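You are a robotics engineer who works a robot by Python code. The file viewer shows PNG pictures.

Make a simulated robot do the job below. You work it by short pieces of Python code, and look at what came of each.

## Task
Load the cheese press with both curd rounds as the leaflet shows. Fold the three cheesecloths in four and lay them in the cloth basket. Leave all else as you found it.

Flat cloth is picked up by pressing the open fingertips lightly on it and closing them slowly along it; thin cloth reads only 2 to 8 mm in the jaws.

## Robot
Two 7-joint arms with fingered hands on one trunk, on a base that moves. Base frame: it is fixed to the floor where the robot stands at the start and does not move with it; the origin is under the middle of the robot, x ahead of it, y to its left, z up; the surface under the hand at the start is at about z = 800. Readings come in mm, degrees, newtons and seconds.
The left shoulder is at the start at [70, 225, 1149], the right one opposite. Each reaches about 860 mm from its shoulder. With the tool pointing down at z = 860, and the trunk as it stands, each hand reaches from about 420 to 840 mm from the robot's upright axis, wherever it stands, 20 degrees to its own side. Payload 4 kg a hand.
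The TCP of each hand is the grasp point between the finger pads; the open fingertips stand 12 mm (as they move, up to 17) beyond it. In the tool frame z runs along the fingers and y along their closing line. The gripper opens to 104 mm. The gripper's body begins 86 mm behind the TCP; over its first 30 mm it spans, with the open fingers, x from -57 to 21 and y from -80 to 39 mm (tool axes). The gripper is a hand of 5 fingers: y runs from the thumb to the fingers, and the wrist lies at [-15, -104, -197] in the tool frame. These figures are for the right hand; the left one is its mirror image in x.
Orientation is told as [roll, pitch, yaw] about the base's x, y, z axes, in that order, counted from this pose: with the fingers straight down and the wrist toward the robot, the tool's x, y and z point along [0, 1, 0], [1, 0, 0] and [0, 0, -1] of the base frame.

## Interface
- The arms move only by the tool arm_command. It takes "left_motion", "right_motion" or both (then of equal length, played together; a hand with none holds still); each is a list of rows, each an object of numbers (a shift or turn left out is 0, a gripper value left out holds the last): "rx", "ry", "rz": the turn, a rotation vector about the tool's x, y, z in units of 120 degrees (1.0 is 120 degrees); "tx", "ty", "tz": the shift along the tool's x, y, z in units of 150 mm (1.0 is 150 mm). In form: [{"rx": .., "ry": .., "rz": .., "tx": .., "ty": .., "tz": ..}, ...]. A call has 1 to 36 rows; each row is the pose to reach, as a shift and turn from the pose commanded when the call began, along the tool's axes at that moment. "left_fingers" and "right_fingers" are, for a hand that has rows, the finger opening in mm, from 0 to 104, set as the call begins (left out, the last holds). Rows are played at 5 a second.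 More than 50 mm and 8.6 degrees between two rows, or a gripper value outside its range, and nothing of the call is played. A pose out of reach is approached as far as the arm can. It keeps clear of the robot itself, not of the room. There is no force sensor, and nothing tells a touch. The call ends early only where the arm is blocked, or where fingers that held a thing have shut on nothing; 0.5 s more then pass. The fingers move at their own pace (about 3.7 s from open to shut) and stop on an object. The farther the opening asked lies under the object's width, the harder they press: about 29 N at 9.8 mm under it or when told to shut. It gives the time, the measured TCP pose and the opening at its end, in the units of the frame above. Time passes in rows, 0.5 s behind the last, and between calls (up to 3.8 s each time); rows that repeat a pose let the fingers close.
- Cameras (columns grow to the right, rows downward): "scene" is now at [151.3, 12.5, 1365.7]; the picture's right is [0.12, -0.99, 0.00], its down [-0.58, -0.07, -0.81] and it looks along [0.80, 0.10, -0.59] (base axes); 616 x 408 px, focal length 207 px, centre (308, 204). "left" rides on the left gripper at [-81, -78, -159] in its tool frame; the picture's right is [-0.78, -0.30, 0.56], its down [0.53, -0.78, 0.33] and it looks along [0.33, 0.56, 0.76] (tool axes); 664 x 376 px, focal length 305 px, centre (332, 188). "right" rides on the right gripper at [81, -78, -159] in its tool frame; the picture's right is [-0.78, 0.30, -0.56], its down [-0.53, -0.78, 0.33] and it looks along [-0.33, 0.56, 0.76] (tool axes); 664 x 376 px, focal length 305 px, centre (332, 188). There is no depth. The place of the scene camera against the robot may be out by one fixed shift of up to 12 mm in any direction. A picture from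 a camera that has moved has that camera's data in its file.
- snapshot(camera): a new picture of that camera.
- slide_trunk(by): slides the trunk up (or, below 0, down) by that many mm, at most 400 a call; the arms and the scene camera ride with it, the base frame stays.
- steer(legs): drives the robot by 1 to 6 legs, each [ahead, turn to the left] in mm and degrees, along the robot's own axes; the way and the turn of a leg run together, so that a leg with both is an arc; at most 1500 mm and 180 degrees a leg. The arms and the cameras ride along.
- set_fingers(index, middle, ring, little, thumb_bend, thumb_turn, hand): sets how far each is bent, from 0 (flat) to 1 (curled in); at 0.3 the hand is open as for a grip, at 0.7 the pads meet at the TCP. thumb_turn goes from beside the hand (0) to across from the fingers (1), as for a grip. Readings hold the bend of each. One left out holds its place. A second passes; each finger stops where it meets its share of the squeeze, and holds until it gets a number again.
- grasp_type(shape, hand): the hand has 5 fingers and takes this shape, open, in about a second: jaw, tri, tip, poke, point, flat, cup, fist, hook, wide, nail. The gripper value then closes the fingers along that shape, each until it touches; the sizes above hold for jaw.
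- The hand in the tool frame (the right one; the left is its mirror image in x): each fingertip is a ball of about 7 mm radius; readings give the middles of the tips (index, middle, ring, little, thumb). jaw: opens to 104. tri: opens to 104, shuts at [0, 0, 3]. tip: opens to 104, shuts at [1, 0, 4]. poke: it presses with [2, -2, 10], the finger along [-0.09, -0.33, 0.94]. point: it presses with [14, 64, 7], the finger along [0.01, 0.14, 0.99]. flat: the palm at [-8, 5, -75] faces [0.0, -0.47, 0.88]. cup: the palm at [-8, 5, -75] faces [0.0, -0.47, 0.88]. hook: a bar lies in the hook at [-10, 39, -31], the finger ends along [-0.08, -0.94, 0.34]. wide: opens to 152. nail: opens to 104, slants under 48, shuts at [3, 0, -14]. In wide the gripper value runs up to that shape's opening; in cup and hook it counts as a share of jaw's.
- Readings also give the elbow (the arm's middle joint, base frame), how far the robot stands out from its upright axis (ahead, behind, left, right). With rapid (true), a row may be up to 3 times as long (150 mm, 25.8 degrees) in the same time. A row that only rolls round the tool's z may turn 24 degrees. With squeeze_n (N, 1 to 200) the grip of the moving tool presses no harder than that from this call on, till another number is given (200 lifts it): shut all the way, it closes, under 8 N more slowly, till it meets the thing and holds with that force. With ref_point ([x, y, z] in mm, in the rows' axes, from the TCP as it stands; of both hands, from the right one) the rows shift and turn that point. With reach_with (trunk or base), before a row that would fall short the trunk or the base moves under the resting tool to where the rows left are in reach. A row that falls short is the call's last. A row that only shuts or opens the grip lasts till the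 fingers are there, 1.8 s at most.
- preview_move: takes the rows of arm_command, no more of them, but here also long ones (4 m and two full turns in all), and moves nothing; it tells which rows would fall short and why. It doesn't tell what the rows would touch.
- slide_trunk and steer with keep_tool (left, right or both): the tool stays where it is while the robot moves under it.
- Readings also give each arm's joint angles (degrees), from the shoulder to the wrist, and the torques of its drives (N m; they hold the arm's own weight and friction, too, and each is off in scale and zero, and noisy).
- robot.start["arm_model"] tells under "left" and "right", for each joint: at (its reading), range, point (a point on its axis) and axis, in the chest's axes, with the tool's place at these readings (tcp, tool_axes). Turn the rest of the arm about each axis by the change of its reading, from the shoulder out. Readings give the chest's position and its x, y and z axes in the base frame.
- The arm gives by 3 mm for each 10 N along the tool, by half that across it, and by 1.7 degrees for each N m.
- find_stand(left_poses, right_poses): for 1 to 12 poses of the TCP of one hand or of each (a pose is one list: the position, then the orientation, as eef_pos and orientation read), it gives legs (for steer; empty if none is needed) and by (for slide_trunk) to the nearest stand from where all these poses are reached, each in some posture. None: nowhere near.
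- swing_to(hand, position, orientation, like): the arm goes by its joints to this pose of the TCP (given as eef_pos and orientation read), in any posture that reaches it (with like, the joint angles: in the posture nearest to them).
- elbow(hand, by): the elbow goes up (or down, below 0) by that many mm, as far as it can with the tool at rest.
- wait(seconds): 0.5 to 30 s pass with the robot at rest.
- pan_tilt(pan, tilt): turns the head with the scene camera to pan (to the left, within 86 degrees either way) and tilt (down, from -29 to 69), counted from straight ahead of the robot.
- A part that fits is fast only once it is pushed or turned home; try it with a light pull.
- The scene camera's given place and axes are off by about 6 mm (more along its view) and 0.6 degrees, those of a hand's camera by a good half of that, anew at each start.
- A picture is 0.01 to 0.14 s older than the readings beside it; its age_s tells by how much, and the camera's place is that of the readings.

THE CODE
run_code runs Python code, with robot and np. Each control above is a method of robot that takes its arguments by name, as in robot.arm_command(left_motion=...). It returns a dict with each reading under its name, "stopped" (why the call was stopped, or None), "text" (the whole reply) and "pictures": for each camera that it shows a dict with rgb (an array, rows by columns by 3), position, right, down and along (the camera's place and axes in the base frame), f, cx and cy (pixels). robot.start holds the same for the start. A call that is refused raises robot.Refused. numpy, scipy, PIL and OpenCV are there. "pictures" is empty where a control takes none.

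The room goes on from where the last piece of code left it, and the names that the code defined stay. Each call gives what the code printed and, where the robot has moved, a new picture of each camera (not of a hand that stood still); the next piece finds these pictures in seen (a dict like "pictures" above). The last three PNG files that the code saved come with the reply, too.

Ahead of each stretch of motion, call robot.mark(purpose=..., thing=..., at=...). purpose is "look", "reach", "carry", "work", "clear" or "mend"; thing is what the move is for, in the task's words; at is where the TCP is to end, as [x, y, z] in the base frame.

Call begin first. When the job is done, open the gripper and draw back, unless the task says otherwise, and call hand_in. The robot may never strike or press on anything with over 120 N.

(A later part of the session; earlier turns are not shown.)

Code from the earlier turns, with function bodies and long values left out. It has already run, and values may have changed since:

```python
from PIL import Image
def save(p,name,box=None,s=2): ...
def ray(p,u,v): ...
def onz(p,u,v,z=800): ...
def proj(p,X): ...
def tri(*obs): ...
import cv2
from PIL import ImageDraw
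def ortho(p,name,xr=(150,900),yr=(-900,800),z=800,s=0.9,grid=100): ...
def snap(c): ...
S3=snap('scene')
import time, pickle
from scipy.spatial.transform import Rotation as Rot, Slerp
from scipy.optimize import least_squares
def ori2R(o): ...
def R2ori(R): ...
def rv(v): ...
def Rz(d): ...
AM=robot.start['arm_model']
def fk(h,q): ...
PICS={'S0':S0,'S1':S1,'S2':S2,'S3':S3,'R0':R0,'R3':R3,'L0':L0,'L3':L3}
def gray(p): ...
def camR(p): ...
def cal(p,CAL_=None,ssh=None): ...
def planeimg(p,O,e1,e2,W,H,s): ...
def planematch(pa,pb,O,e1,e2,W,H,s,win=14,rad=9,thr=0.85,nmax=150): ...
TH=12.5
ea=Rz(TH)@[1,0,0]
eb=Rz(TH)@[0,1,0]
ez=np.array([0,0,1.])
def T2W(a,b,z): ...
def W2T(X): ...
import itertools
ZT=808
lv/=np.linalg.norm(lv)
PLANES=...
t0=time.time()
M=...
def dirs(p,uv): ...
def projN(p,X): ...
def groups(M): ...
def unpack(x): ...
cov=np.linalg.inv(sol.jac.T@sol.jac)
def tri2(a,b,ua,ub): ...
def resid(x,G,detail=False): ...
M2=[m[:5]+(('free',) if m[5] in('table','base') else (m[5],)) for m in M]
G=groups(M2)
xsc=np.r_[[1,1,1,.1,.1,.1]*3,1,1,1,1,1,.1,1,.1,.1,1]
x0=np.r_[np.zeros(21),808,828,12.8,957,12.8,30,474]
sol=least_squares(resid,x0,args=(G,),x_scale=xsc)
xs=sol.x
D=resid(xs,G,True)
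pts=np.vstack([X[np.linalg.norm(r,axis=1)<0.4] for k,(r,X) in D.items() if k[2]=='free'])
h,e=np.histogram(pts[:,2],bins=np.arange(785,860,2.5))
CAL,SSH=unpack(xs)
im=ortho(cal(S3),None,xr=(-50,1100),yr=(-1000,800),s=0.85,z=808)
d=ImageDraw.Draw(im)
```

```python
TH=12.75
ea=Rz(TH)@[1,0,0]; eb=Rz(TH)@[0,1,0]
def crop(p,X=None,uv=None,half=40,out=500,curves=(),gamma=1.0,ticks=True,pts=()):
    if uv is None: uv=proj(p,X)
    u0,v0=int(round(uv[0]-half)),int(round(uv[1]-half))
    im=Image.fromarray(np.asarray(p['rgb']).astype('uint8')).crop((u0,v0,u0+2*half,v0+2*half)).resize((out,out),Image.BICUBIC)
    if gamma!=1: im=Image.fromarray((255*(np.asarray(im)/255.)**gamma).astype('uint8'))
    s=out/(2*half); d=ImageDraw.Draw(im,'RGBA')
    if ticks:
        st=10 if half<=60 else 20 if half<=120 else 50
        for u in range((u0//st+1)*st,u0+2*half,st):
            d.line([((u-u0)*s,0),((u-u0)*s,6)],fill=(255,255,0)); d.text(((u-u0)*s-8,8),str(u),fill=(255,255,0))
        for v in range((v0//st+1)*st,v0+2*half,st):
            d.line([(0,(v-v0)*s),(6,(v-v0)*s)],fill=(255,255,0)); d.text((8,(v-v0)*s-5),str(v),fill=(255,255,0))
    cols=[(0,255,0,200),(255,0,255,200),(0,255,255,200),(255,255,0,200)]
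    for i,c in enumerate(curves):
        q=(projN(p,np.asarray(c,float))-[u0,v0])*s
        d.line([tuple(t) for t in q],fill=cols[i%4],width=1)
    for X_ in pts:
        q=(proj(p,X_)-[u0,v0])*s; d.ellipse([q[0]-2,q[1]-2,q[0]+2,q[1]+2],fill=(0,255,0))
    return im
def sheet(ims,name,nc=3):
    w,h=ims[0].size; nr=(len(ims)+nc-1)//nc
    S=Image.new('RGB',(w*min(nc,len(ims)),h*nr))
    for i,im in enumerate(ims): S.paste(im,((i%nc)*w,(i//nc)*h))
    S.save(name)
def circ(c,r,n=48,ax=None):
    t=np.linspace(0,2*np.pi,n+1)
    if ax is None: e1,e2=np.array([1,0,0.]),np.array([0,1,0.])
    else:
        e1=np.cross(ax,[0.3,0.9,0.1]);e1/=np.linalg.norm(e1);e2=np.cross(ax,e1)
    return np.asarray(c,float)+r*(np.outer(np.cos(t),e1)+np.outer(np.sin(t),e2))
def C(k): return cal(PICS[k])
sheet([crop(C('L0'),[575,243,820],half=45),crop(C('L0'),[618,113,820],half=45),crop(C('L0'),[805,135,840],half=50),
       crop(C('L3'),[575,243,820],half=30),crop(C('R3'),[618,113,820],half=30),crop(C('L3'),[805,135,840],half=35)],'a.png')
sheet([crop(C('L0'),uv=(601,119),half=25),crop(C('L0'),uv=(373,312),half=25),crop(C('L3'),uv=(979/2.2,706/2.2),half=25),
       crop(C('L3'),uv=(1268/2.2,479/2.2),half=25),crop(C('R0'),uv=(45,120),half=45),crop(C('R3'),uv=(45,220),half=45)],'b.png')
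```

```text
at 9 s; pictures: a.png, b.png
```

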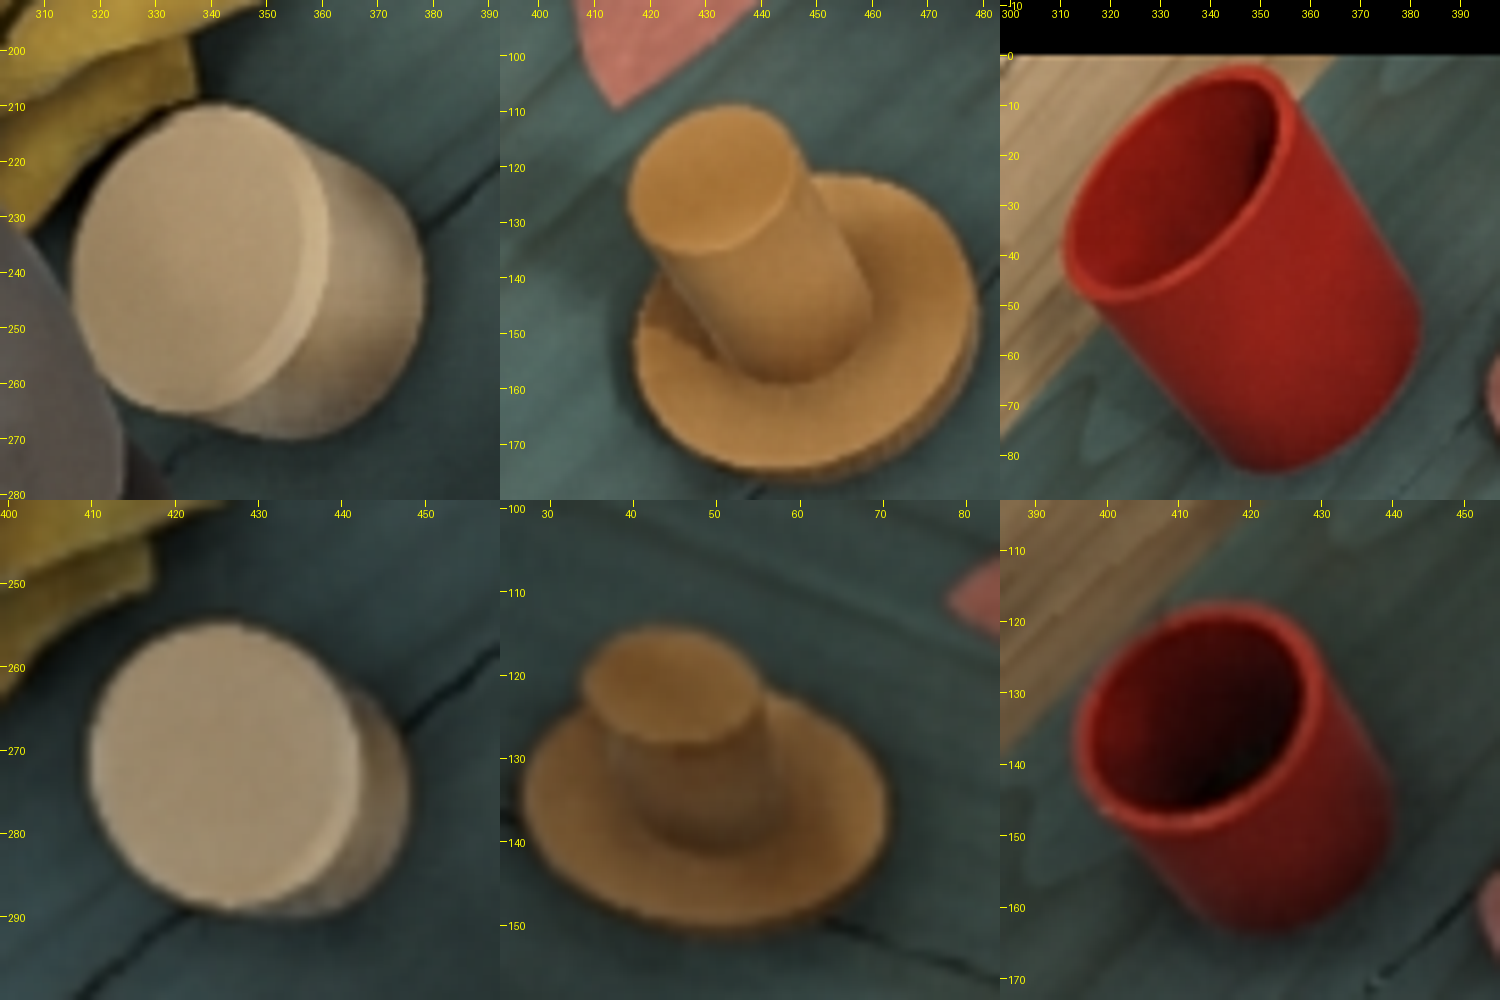

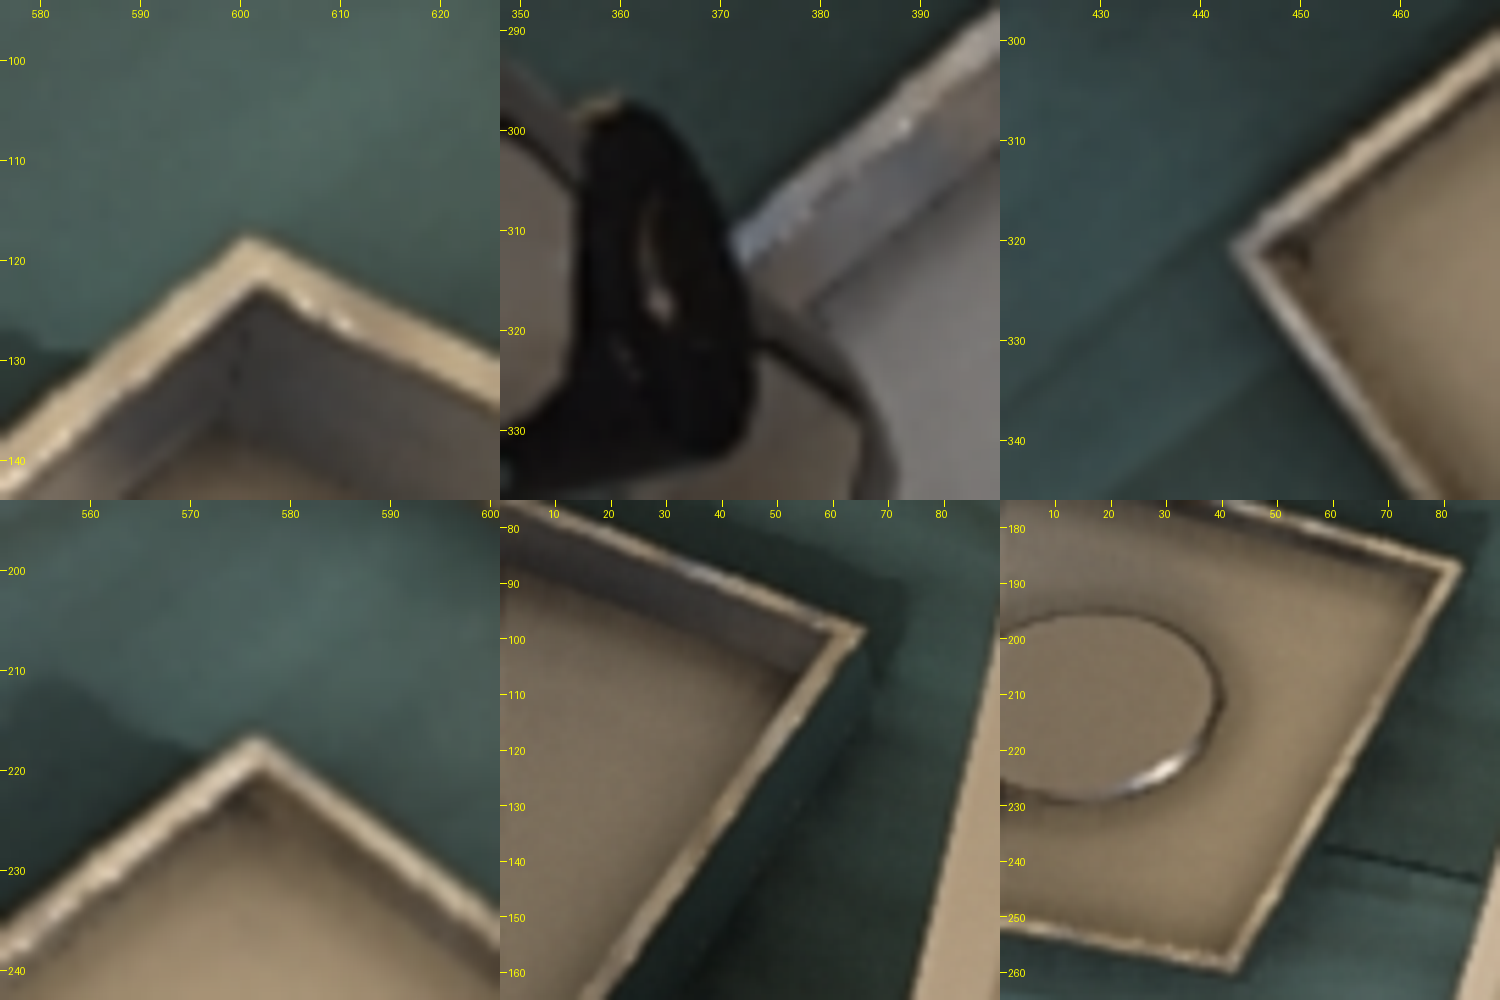

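```python
from scipy.ndimage import map_coordinates, gaussian_filter
from scipy.spatial import ConvexHull
def fimg(p):
    return np.sqrt(np.asarray(p['rgb']).astype('float32')/255.)*0+np.asarray(p['rgb']).astype('float32')/255.
def search(img,uv,n,rad):
    t=np.arange(-rad-1,rad+1.01,0.25)
    U=uv[:,0,None]+n[:,0,None]*t-0.5; V=uv[:,1,None]+n[:,1,None]*t-0.5
    pr=np.stack([map_coordinates(img[...,c],[V,U],order=1,mode='nearest') for c in range(3)],-1)
    g=np.linalg.norm(pr[:,6:]-pr[:,:-6],axis=-1); tt=t[3:-3]
    g=gaussian_filter(g,(0,1.2))
    w=g*np.exp(-0.5*(tt/(rad*1.2))**2)
    i=w.argmax(1); k=np.arange(len(i)); ok=(i>0)&(i<len(tt)-1)
    i=i.clip(1,len(tt)-2); a,b,c=g[k,i-1],g[k,i],g[k,i+1]
    off=tt[i]+0.25*np.clip(0.5*(a-c)/np.minimum(a-2*b+c,-1e-6),-2,2)
    H,W=img.shape[:2]
    ok&=(uv[:,0]>rad)&(uv[:,1]>rad)&(uv[:,0]<W-rad)&(uv[:,1]<H-rad)&(b>0.035)
    return off,ok,b
def arc(p,c,r,part,n=40,span=80):
    c=np.asarray(c,float); d=np.array(p['position'])[:2]-c[:2]; t0=np.arctan2(d[1],d[0])
    if part=='all': t=np.linspace(0,2*np.pi,n,endpoint=False)
    elif part=='near': t=t0+np.radians(np.linspace(-span,span,n//2))
    else: t=t0+np.pi+np.radians(np.linspace(-span,span,n//2))
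    return c+r*np.stack([np.cos(t),np.sin(t),0*t],1), np.stack([-np.sin(t),np.cos(t),0*t],1)
def sides(p,c,r,z0,z1,n=6):
    d=np.array(p['position'])[:2]-np.asarray(c[:2]); t0=np.arctan2(d[1],d[0]); dt=np.arccos(min(1,r/np.linalg.norm(d)))
    P_=[]
    for s in(-1,1):
        for z in np.linspace(z0,z1,n): P_.append([c[0]+r*np.cos(t0+s*dt),c[1]+r*np.sin(t0+s*dt),z])
    return np.array(P_),np.tile(ez,(2*n,1))
def seg(A,B,n=12,m=0.06):
    A=np.asarray(A,float);B=np.asarray(B,float);t=np.linspace(m,1-m,n)
    return A+np.outer(t,B-A),np.tile((B-A)/np.linalg.norm(B-A),(n,1))
def cat(*L): return np.vstack([l[0] for l in L]),np.vstack([l[1] for l in L])
def efit(model,x,pics,rads=(4,3,2,1.5,1.5),prior=None,mask=None,verbose=True):
    x=np.array(x,float); x00=x.copy(); imgs=[fimg(p) for p in pics]
    for rad in rads:
        T=[]
        for j,(p,img) in enumerate(zip(pics,imgs)):
            X,D=model(x,p); uv=projN(p,X); t=projN(p,X+0.5*D)-uv; t/=np.linalg.norm(t,axis=1)[:,None]+1e-9
            n=np.stack([-t[:,1],t[:,0]],1); off,ok,st=search(img,uv,n,rad)
            if mask: ok&=mask(j,uv)
            T.append((uv+n*off[:,None],n,ok))
        def f(x):
            r=[((projN(p,model(x,p)[0])-q)*n).sum(1)[ok] for p,(q,n,ok) in zip(pics,T)]
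            if prior is not None: r.append(0.4*(x-x00)/np.array(prior))
            return np.concatenate(r)
        s=least_squares(f,x,loss='cauchy',f_scale=0.4); x=s.x
    if verbose: print(np.round(x,1),'n',sum(t[2].sum() for t in T),'medres %.2f'%np.median(abs(s.fun)))
    return x
def show(model,x,pics,name,half=None,nc=3,out=500,gamma=0.8):
    ims=[]
    for p in pics:
        X,_=model(x,p); uv=projN(p,X); c=(uv.max(0)+uv.min(0))/2; h=half or int((uv.max(0)-uv.min(0)).max()*0.62+4)
        ims.append(crop(p,uv=c,half=h,pts=X,out=out,gamma=gamma))
    if name: sheet(ims,name,nc)
    return ims
ZT=800.
def m_curd(x,p): # cx,cy,r,ztop(shoulder),zbot
    return cat(arc(p,[x[0],x[1],x[3]],x[2],'far'),arc(p,[x[0],x[1],x[4]],x[2],'near'),sides(p,x,x[2],x[4]+4,x[3]-4))
def m_mould(x,p): # cx,cy,ro,ztop,zbot,ri
    return cat(arc(p,[x[0],x[1],x[3]],x[2],'far'),arc(p,[x[0],x[1],x[4]],x[2],'near'),sides(p,x,x[2],x[4]+4,x[3]-4),arc(p,[x[0],x[1],x[3]],x[5],'all'))
def m_foll(x,p): # cx,cy,rdisc,zdisc,rstem,zstem
    return cat(arc(p,[x[0],x[1],x[3]],x[2],'near',span=130),arc(p,[x[0],x[1],x[5]],x[4],'all'))
ims=[]
pc=[C('L0'),C('L3'),C('S1'),C('S3')]
curd1=efit(m_curd,[573,244,25,837,803],pc); ims+=show(m_curd,curd1,pc[:3],None)
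pc=[C('L0'),C('L3'),C('R3'),C('S1'),C('S0')]
mould1=efit(m_mould,[805,137,35,875,800,30],pc); ims+=show(m_mould,mould1,pc[:3],None)
foll1=efit(m_foll,[612,115,28,810,12,852],pc); ims+=show(m_foll,foll1,pc[:3],None)
sheet(ims,'a.png')
```

```text
[570.7 245.3  27.7 837.7 801.4] n 202 medres 0.12
[803.4 141.   33.6 870.  799.6  29.8] n 460 medres 0.23
[606.1 113.5  28.8 812.   13.  861.6] n 296 medres 0.15
at 9 s; pictures: a.png
```

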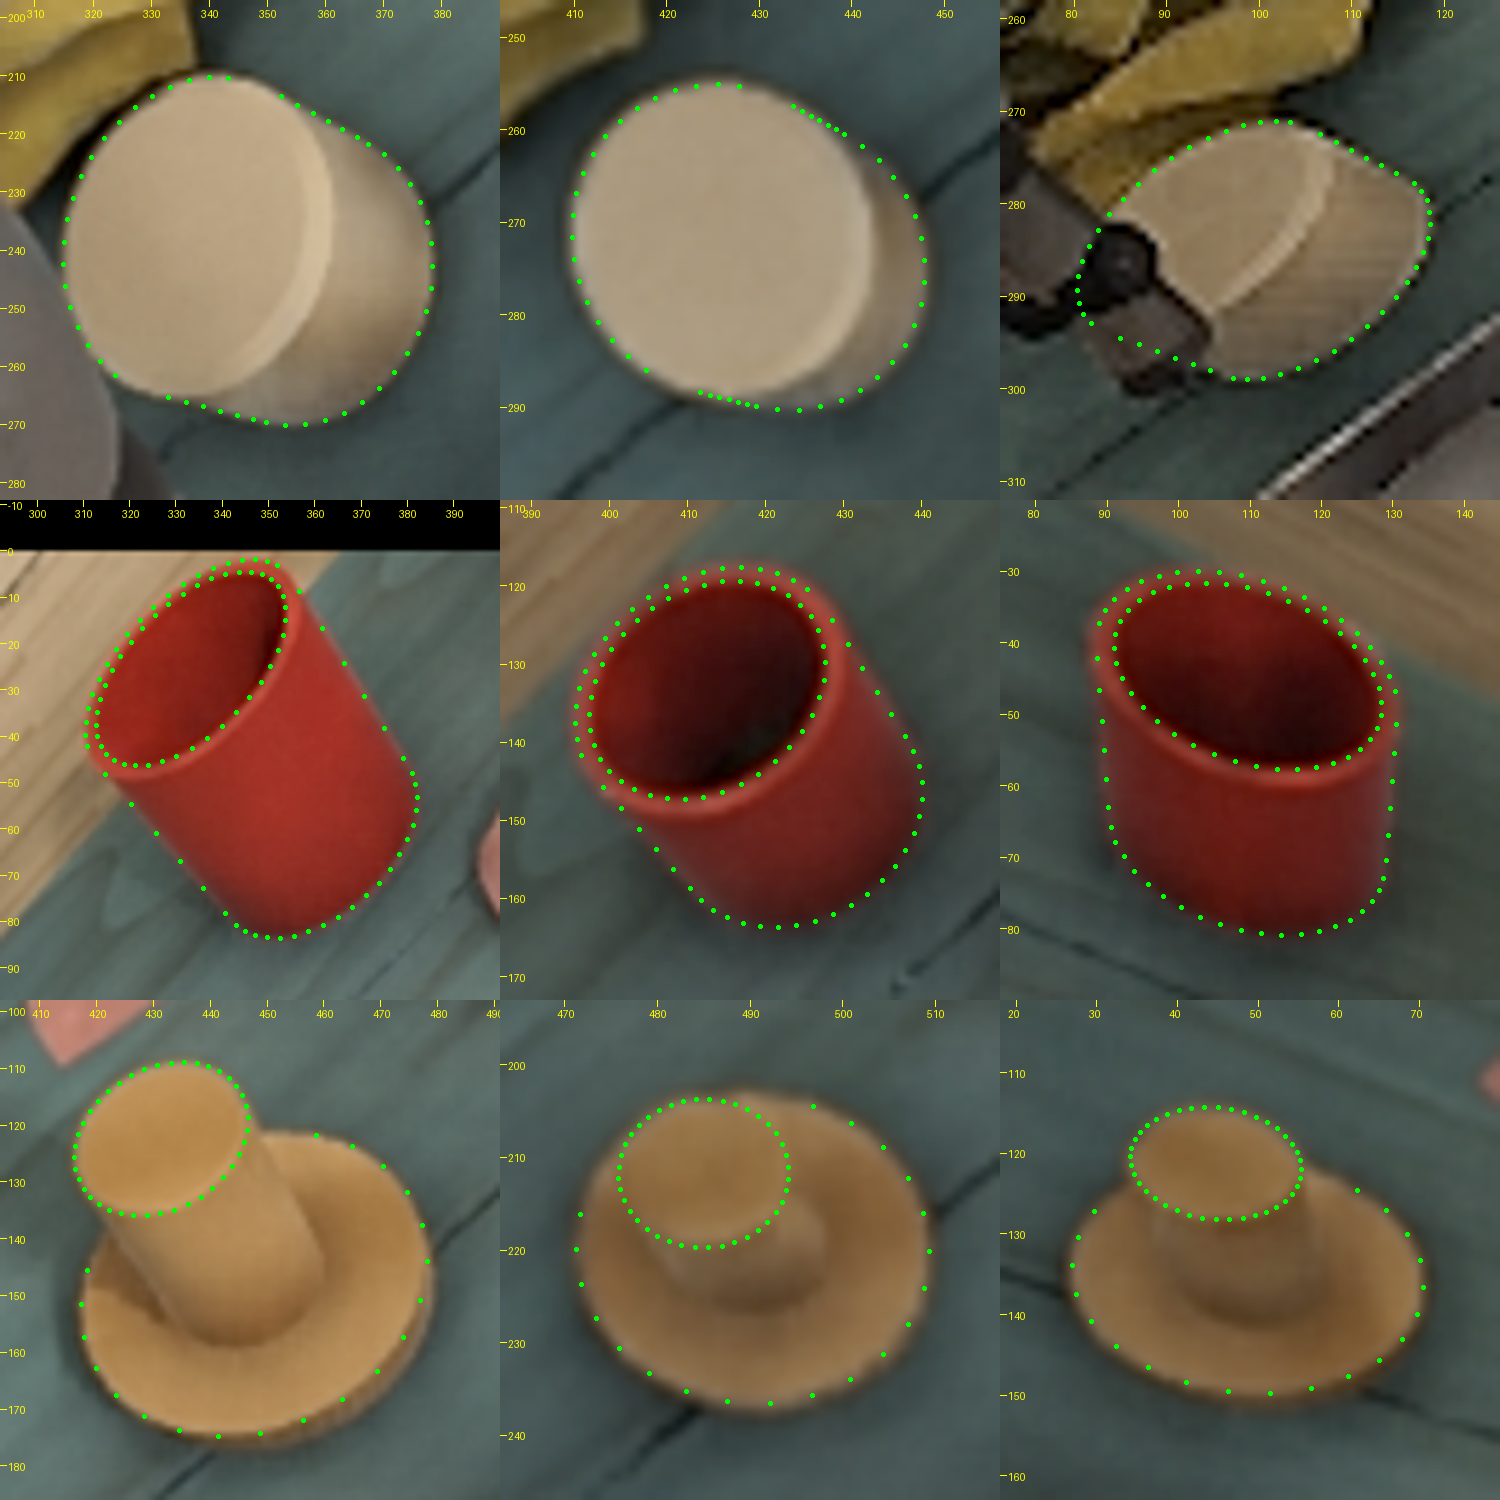

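```python
def L2W(x,u,v,z): # x: cx,cy,yaw ; u along depth, v along length(left)
    return np.array([x[0],x[1],0])+Rz(x[2])@np.array([u,v,z],float)
def rect(x,hu,hv,z,u0=0,v0=0,n=12):
    c=[L2W(x,u0+su*hu,v0+sv*hv,z) for su,sv in((1,1),(1,-1),(-1,-1),(-1,1))]
    return cat(*[seg(c[i],c[(i+1)%4],n) for i in range(4)])
def m_tray(x,p): # cx,cy,yaw,hu,hv,ztop,ped off,ped r,ped z
    return cat(rect(x,x[3],x[4],x[5],n=20),arc(p,L2W(x,0,x[6],x[8]),x[7],'far',span=100),arc(p,L2W(x,0,-x[6],x[8]),x[7],'far',span=100))
pc=[C('L0'),C('L3'),C('R0'),C('R3'),C('S0'),C('S1'),C('S3')]
tray=efit(m_tray,[460,123,12.75,65,125,822,60,28,810],pc,rads=(3,2,1.5,1.5))
show(m_tray,tray,[pc[1],pc[5]],'a.png',nc=2,out=750)
def m_base(x,p): # cx,cy,yaw,hu,hv,ztop, cleat u (centre), cleat v(centre), cleat half w, z cleat, post v, post r, post top
    L=[rect(x,x[3],x[4],x[5],n=16)]
    for s in(-1,1):
        L.append(rect(x,x[8],x[13],x[9],u0=s*x[6],n=6)); L.append(rect(x,x[14],x[8],x[9],v0=s*x[7],n=6))
        L.append(sides(p,L2W(x,0,s*x[10],0),x[11],x[5]+40,x[12]-25,n=10))
    return cat(*L)
pc=[C('S0'),C('S1'),C('S3'),C('S2'),C('R3'),C('R0')]
bx=[377,-437,12.75,97,190,828,72,132,5,838,155,10,1000,50,42]
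show(m_base,bx,pc[:4],'b.png',nc=2,out=700)
```

```text
[458.2 122.3  12.7  65.3 125.1 825.8  59.9  26.4 812.3] n 587 medres 0.17
at 9 s; pictures: a.png, b.png
```

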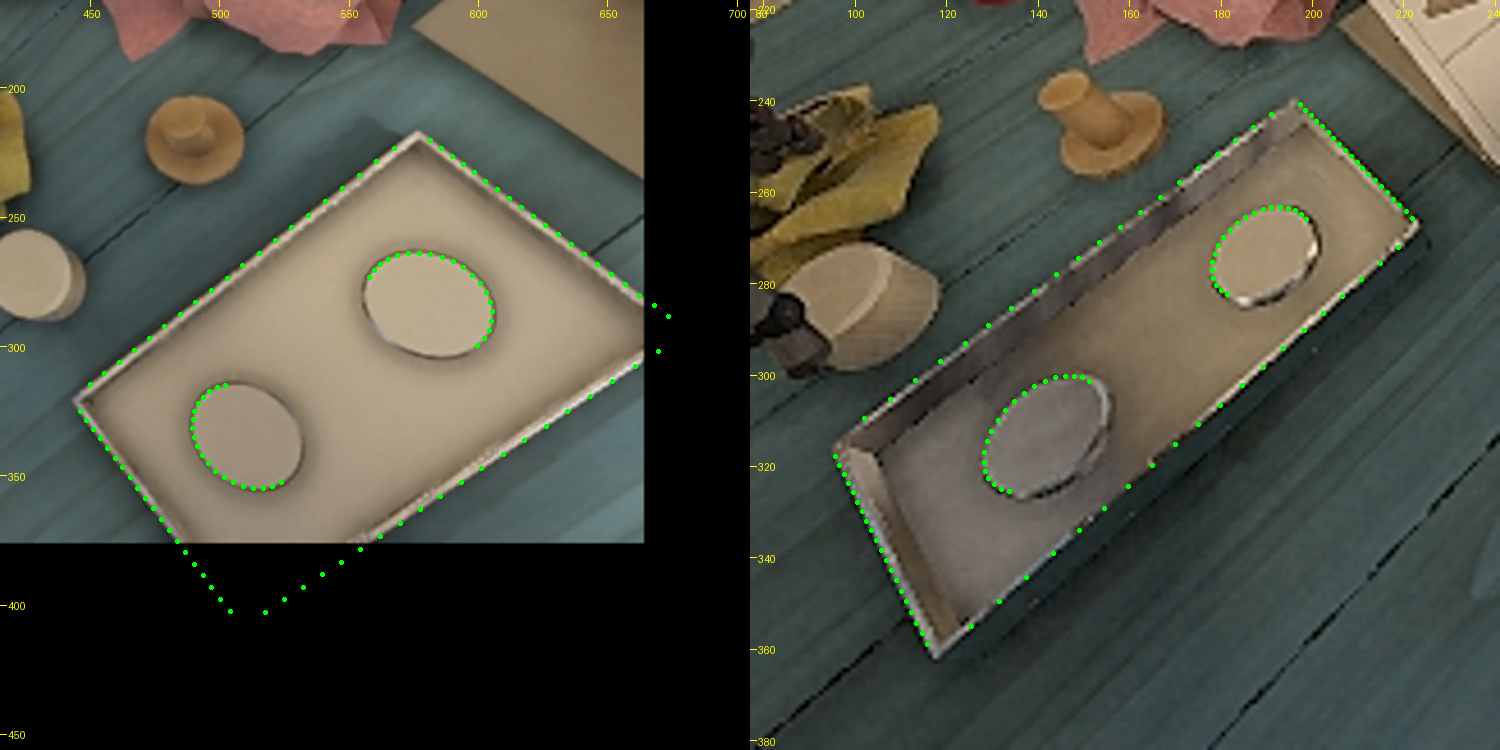

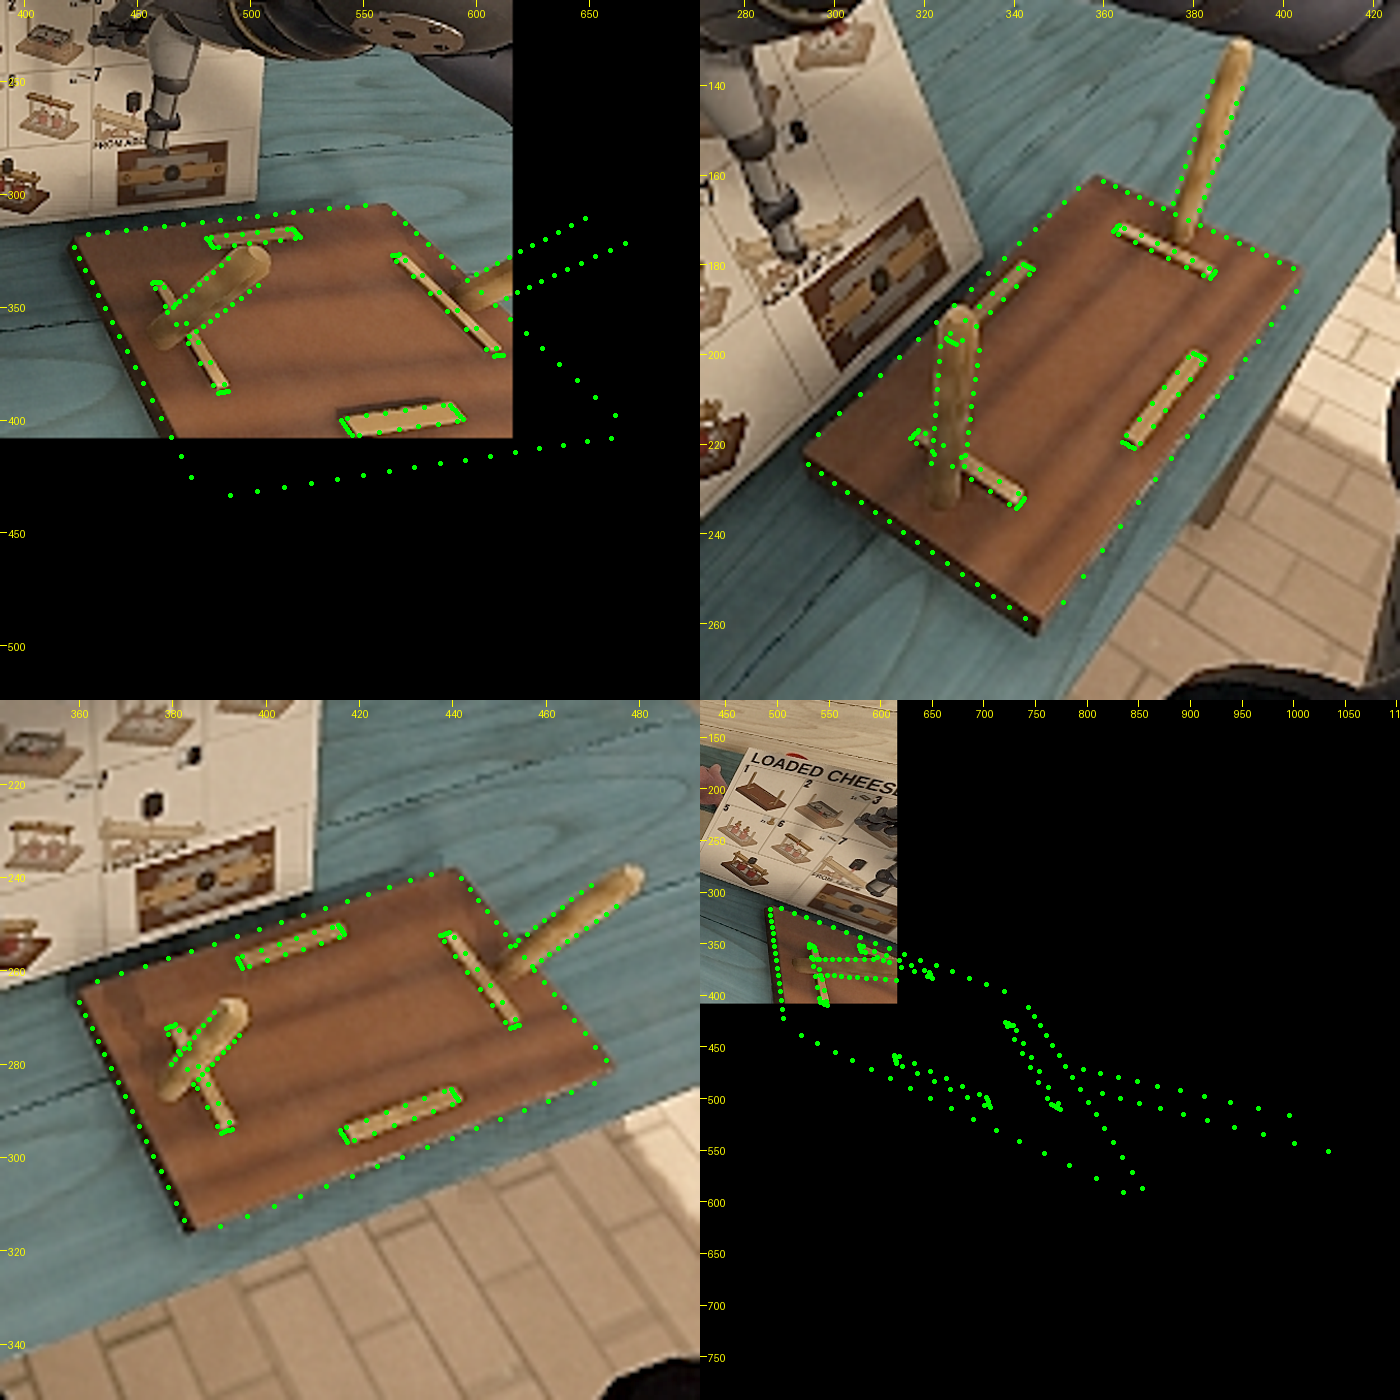

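```python
pc=[C('S0'),C('S1'),C('S3'),C('S2'),C('R3'),C('R0')]
def m_base(x,p):
    c=[L2W(x,su*x[3],sv*x[4],x[5]) for su,sv in((1,1),(1,-1),(-1,-1),(-1,1))]
    L=[seg(c[0],c[1],20),seg(c[1],c[2],14),seg(c[2],c[3],20),seg(c[3],c[0],14)]
    for s in(-1,1):
        L.append(rect(x,x[8],x[13],x[9],u0=s*x[6],n=6)); L.append(rect(x,x[14],x[8],x[9],v0=s*x[7],n=6))
        L.append(sides(p,L2W(x,0,s*x[10],0),x[11],x[5]+40,x[12]-25,n=14))
    return cat(*L)
bx=[377,-437,12.75,95,190,828,72,132,5,838,157,10,1000,50,42]
base=efit(m_base,bx,pc,rads=(2,1.5,1.5,1.2),prior=[20,20,2,10,10,10,10,10,2,10,10,3,1,10,10])
print(W2T([base[0],base[1],0]))
print('post L top',tri((C('S0'),1260/2.5,818/2.5),(C('S1'),820/2.5,479/2.5),(C('S3'),984/2.5,669/2.5)))
print('post R top',tri((C('S1'),976/2.5,328/2.5),(C('S3'),1197/2.5,598/2.5)))
ims=[]
pc=[C('R3'),C('S3')]
mould2=efit(m_mould,[910,-222,33.6,870,800,29.8],pc,prior=[50,50,.3,1,1,.3]); ims+=show(m_mould,mould2,pc,None,out=380)
curd2=efit(m_curd,[958,-395,27.7,837.5,801],pc,prior=[50,50,.3,1,1],mask=lambda j,uv:(uv[:,0]<333)|(j==1)); ims+=show(m_curd,curd2,pc,None,out=380)
foll2=efit(m_foll,[972,-515,28.8,812,13,861.6],pc[1:],prior=[50,50,.3,.5,.3,.5]); ims+=show(m_foll,foll2,pc[1:],None,out=380)
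def m_cyl(x,p): return m_curd(x,p)
pc=[C('L3'),C('S3')]
wt=efit(m_cyl,[775,432,30,860,800],pc,prior=[50,50,10,20,.5],rads=(3,2,2,1.5)); ims+=show(m_cyl,wt,pc,None,out=380,gamma=0.5)
ims.append(crop(C('R3'),uv=(343,210),half=60,out=380))
sheet(ims,'a.png',4)
for n,v in (('curd1',curd1),('curd2',curd2),('mould1',mould1),('mould2',mould2),('foll1',foll1),('foll2',foll2),('wt',wt),('tray',tray)): print(n,W2T([v[0],v[1],0]))
print('leaflet TL',W2T(tri((C('R3'),271/2.2,292/2.2),(C('S0'),869/2.5,506/2.5),(C('S1'),422/2.5,402/2.5),(C('S3'),764/2.5,501/2.5),(C('S2'),1181/2.5,401/2.5))[0]))
print('leaflet BL',W2T(tri((C('R3'),174/2.2,609/2.2),(C('S0'),879/2.5,795/2.5),(C('S1'),612/2.5,648/2.5),(C('S3'),794/2.5,678/2.5),(C('R0'),56,246))[0]))
print('leaflet BR',W2T(tri((C('S0'),1257/2.5,757/2.5),(C('S1'),833/2.5,444/2.5),(C('S3'),1026/2.5,608/2.5))[0]))
for uv in [(1381,651),(1082,376),(850,866),(360,537),(272,770)]: print(uv,W2T(onz(C('S3'),uv[0]/2.5,uv[1]/2.5)))
for uv in [(640,421),(866,447)]: print('bar',W2T(onz(C('R3'),uv[0]/2.2,uv[1]/2.2,816)))
```

```text
[ 379.1 -441.    12.8   95.3  189.2  828.5   72.7  132.6    5.8  837.4
  161.2   10.3 1000.    49.7   39.8] n 809 medres 0.15
[ 272.47 -513.76    0.  ]
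post L top (array([ 345.8 , -286.77,  995.95]), [array([-0.7, -0.5]), array([-0. , -0.1]), array([0.3, 0.3])])
post R top (array([ 415.87, -597.4 ,  998.63]), [array([0.1, 0. ]), array([-0.1, -0. ])])
[ 907.  -226.1   31.3  873.3  799.8   29.8] n 184 medres 0.21
[ 953.2 -398.3   27.7  838.   800.7] n 81 medres 0.10
[ 973.3 -516.7   28.8  812.    13.1  861.6] n 60 medres 0.20
[770.7 435.4  27.9 856.7 799.9] n 92 medres 0.14
curd1 [610.8  113.29   0.  ]
curd2 [ 841.79 -598.88    0.  ]
mould1 [814.69 -39.82   0.  ]
mould2 [ 834.73 -420.7     0.  ]
foll1 [616.17 -23.1    0.  ]
foll2 [ 835.28 -718.81    0.  ]
wt [847.8  254.53   0.  ]
tray [473.87  18.12   0.  ]
leaflet TL [ 548.59 -160.09 1064.31]
leaflet BL [ 395.13 -159.04  807.52]
leaflet BR [ 391.5  -574.14  812.51]
(1381, 651) [  151.71 -1089.14   800.  ]
(1082, 376) [  899.71 -1090.68   800.  ]
(850, 866) [ 144.51 -149.16  800.  ]
(360, 537) [911.02 545.26 800.  ]
(272, 770) [499.93 598.9  800.  ]
bar [ 682.7  -496.53  816.  ]
bar [ 777.36 -856.14  816.  ]
at 9 s; pictures: a.png
```

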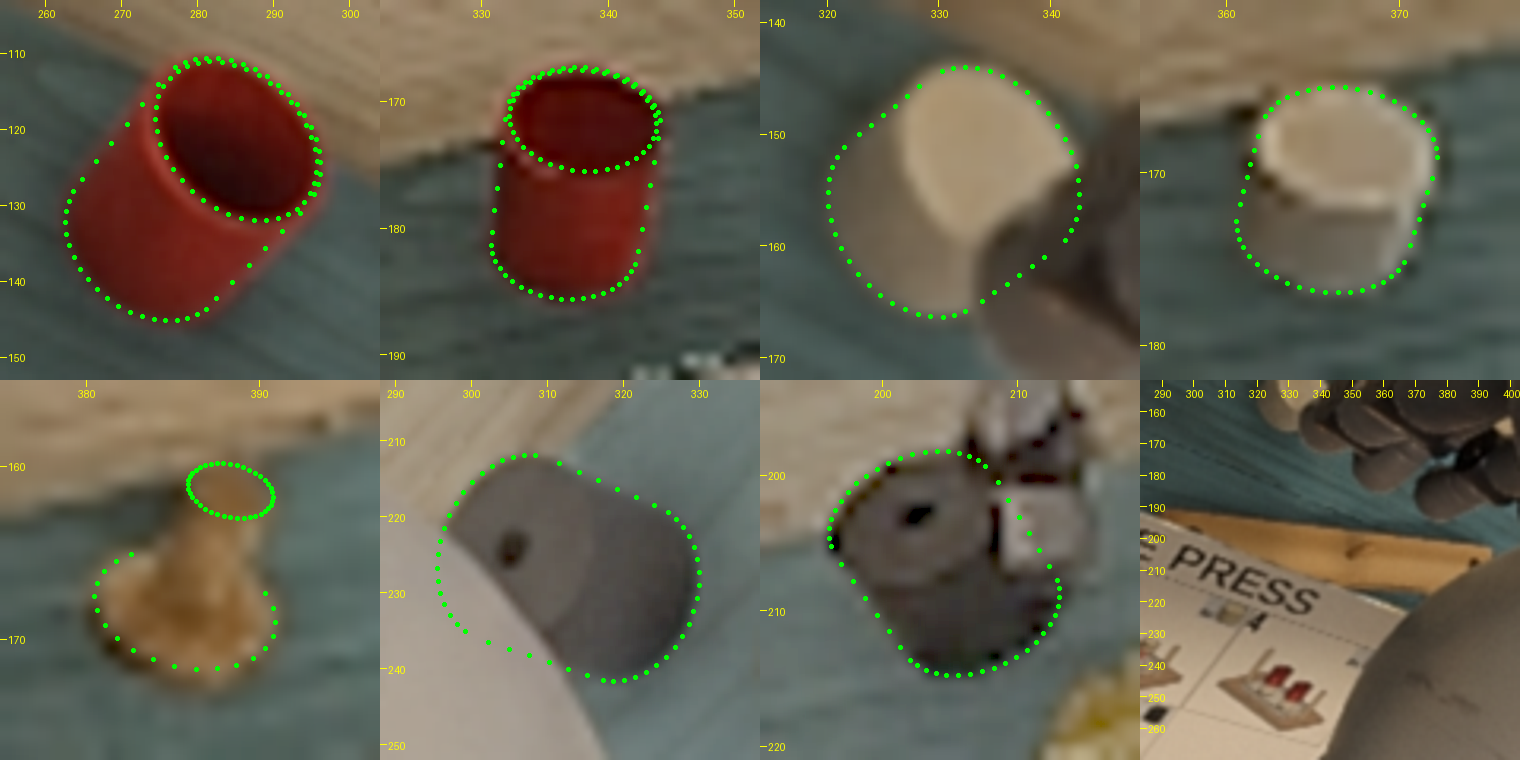

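```python
LIM={h:np.array(AM[h]['range']) for h in AM}
def Rx_(a): c,s=np.cos(a),np.sin(a); return np.array([[1,0,0],[0,c,-s],[0,s,c]])
def Ry_(a): c,s=np.cos(a),np.sin(a); return np.array([[c,0,s],[0,1,0],[-s,0,c]])
def Rz_(a): c,s=np.cos(a),np.sin(a); return np.array([[c,-s,0],[s,c,0],[0,0,1]])
RT0={h:fk(h,np.zeros(7))[1] for h in AM}
SG={'left':1,'right':-1}
def wrist_of(h,p,R): return p+R@np.array([15*SG[h],-104.4,-197.3])
def ik_all(h,p,R,sw=np.arange(-60,150,6)):
    # chest frame; swivel 0 = elbow down, + = outward/up
    s=SG[h]; S=np.array([70,225*s,0.]); W=wrist_of(h,p,R); d=W-S; L=np.linalg.norm(d); l1,l2=330.6,310.6
    if L>=l1+l2-0.5 or L<100: return []
    n=d/L; inner=np.arccos((l1*l1+l2*l2-L*L)/(2*l1*l2)); q4=np.pi-inner+np.arctan2(20,330)+np.arctan2(20,310)
    u=np.array([0,0,-1.])-n*(-n[2]); u/=np.linalg.norm(u); v=np.cross(n,u)*s
    a=(l1*l1-l2*l2+L*L)/(2*L); r=np.sqrt(l1*l1-a*a); out=[]
    E0=np.array([20,0,-330.]); W0=E0+Ry_(-q4)@np.array([-20,0,-310.])
    def fr(A,B):
        e1=B/np.linalg.norm(B); e2=A-e1*(A@e1); e2/=np.linalg.norm(e2); return np.array([e1,e2,np.cross(e1,e2)]).T
    F0=fr(E0,W0)
    for w in sw:
        E=a*n+r*(np.cos(np.radians(w))*u+np.sin(np.radians(w))*v)
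        Rs=fr(E,d)@F0.T
        e=Rot.from_matrix(Rs).as_euler('YXZ'); 
        for e_ in (e,np.array([e[0]+np.pi,np.pi-e[1],e[2]+np.pi])):
            q123=np.degrees([-e_[0],s*e_[1],s*e_[2]]); q123=(q123+180)%360-180
            Rw=(Rs@Ry_(-q4)).T@R@RT0[h].T
            f=Rot.from_matrix(Rw).as_euler('ZYZ')
            for f_ in (f,np.array([f[0]+np.pi,-f[1],f[2]+np.pi])):
                q=np.r_[q123,np.degrees(q4),(np.degrees([s*f_[0],-f_[1],s*f_[2]])+180)%360-180]
                mg=np.minimum(q-LIM[h][:,0],LIM[h][:,1]-q).min()
                if mg>0: out.append((w,q,mg,S+E,W))
    return out
for h in AM:
    p,R,pts,_=fk(h,AM[h]['at'])
    for o in ik_all(h,p,R,np.arange(0,120,10)): print(h,o[0],np.round(o[1]),round(o[2]),np.round(o[3]),np.round(fk(h,o[1])[0]-p))
```

```text
left 0 [  28.   -1.   -1.  122.   -1. -113.    1.] 2 [ 245.  221. -281.] [-0. -0.  0.]
left 10 [  29.    8.   -7.  122.    7. -113.   11.] 2 [ 246.  267. -276.] [-0. -0.  0.]
left 20 [  30.   16.  -12.  122.   15. -111.   20.] 4 [ 248.  313. -264.] [-0. -0.  0.]
left 30 [  33.   24.  -18.  122.   23. -108.   29.] 7 [ 250.  355. -245.] [-0.  0.  0.]
left 30 [  33.   24.  -18.  122. -157.  108. -151.] 7 [ 250.  355. -245.] [ 0. -0.  0.]
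left 40 [  36.   32.  -25.  122.   29. -104.   37.] 11 [ 253.  393. -218.] [-0.  0.  0.]
left 40 [  36.   32.  -25.  122. -151.  104. -143.] 11 [ 253.  393. -218.] [ 0. -0.  0.]
left 50 [ 42.  40. -34. 122.  35. -99.  45.] 16 [ 256.  427. -185.] [-0.  0.  0.]
left 50 [  42.   40.  -34.  122. -145.   99. -135.] 16 [ 256.  427. -185.] [ 0. -0.  0.]
left 60 [ 49.  46. -44. 122.  41. -94.  52.] 21 [ 259.  453. -146.] [-0.  0.  0.]
left 60 [  49.   46.  -44.  122. -139.   94. -128.] 21 [ 259.  453. -146.] [ 0. -0.  0.]
left 70 [ 59.  52. -57. 122.  45. -88.  59.] 22 [ 262.  473. -104.] [-0.  0.  0.]
left 70 [  59.   52.  -57.  122. -135.   88. -121.] 22 [ 262.  473. -104.] [ 0. -0.  0.]
left 80 [ 72.  55. -72. 122.  49. -81.  65.] 22 [265. 485. -59.] [-0.  0.  0.]
left 80 [  72.   55.  -72.  122. -131.   81. -115.] 22 [265. 485. -59.] [-0. -0.  0.]
left 90 [ 87.  57. -90. 122.  52. -74.  71.] 22 [268. 489. -12.] [-0.  0.  0.]
left 90 [  87.   57.  -90.  122. -128.   74. -109.] 22 [268. 489. -12.] [-0. -0.  0.]
left 100 [ 102.   55. -108.  122.   55.  -67.   76.] 22 [271. 485.  35.] [-0.  0.  0.]
left 100 [ 102.   55. -108.  122. -125.   67. -104.] 22 [271. 485.  35.] [-0. -0.  0.]
left 110 [ 114.   51. -123.  122.   57.  -59.   82.] 22 [274. 473.  80.] [-0.  0.  0.]
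left 110 [ 114.   51. -123.  122. -123.   59.  -98.] 22 [274. 473.  80.] [-0. -0.  0.]
left 110 [-66. 129.  57. 122.  57. -59.  82.] 0 [274. 473.  80.] [-0.  0.  0.]
left 110 [ -66.  129.   57.  122. -123.   59.  -98.] 0 [274. 473.  80.] [ 0. -0.  0.]
right 60 [  62.   53.  -36.  132.   60. -107.   57.] 8 [ 261. -481.  -85.] [-0.  0.  0.]
right 60 [  62.   53.  -36.  132. -120.  107. -123.] 8 [ 261. -481.  -85.] [-0.  0.  0.]
right 70 [ 72.  59. -50. 132.  65. -99.  62.] 12 [ 247. -501.  -43.] [-0.  0.  0.]
right 70 [  72.   59.  -50.  132. -115.   99. -118.] 12 [ 247. -501.  -43.] [-0.  0.  0.]
right 80 [ 89.  64. -69. 132.  69. -90.  65.] 12 [ 232. -513.    3.] [-0.  0.  0.]
right 80 [  89.   64.  -69.  132. -111.   90. -115.] 12 [ 232. -513.    3.] [-0.  0.  0.]
right 90 [109.  65. -92. 132.  72. -82.  68.] 12 [ 218. -517.   50.] [-0.  0.  0.]
right 90 [ 109.   65.  -92.  132. -108.   82. -112.] 12 [ 218. -517.   50.] [-0.  0.  0.]
right 100 [ 129.   63. -115.  132.   75.  -73.   71.] 12 [ 203. -512.   97.] [-0.  0.  0.]
right 100 [ 129.   63. -115.  132. -105.   73. -109.] 12 [ 203. -512.   97.] [-0.  0.  0.]
right 100 [-51. 117.  65. 132.  75. -73.  71.] 12 [ 203. -512.   97.] [-0.  0.  0.]
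right 100 [ -51.  117.   65.  132. -105.   73. -109.] 12 [ 203. -512.   97.] [-0.  0.  0.]
right 110 [ 144.   58. -133.  132.   77.  -64.   74.] 12 [ 190. -498.  143.] [-0.  0.  0.]
right 110 [ 144.   58. -133.  132. -103.   64. -106.] 12 [ 190. -498.  143.] [-0.  0.  0.]
right 110 [-36. 122.  47. 132.  77. -64.  74.] 12 [ 190. -498.  143.] [-0.  0.  0.]
right 110 [ -36.  122.   47.  132. -103.   64. -106.] 12 [ 190. -498.  143.] [-0.  0.  0.]
at 9 s; pictures: none, as the robot has not moved
```

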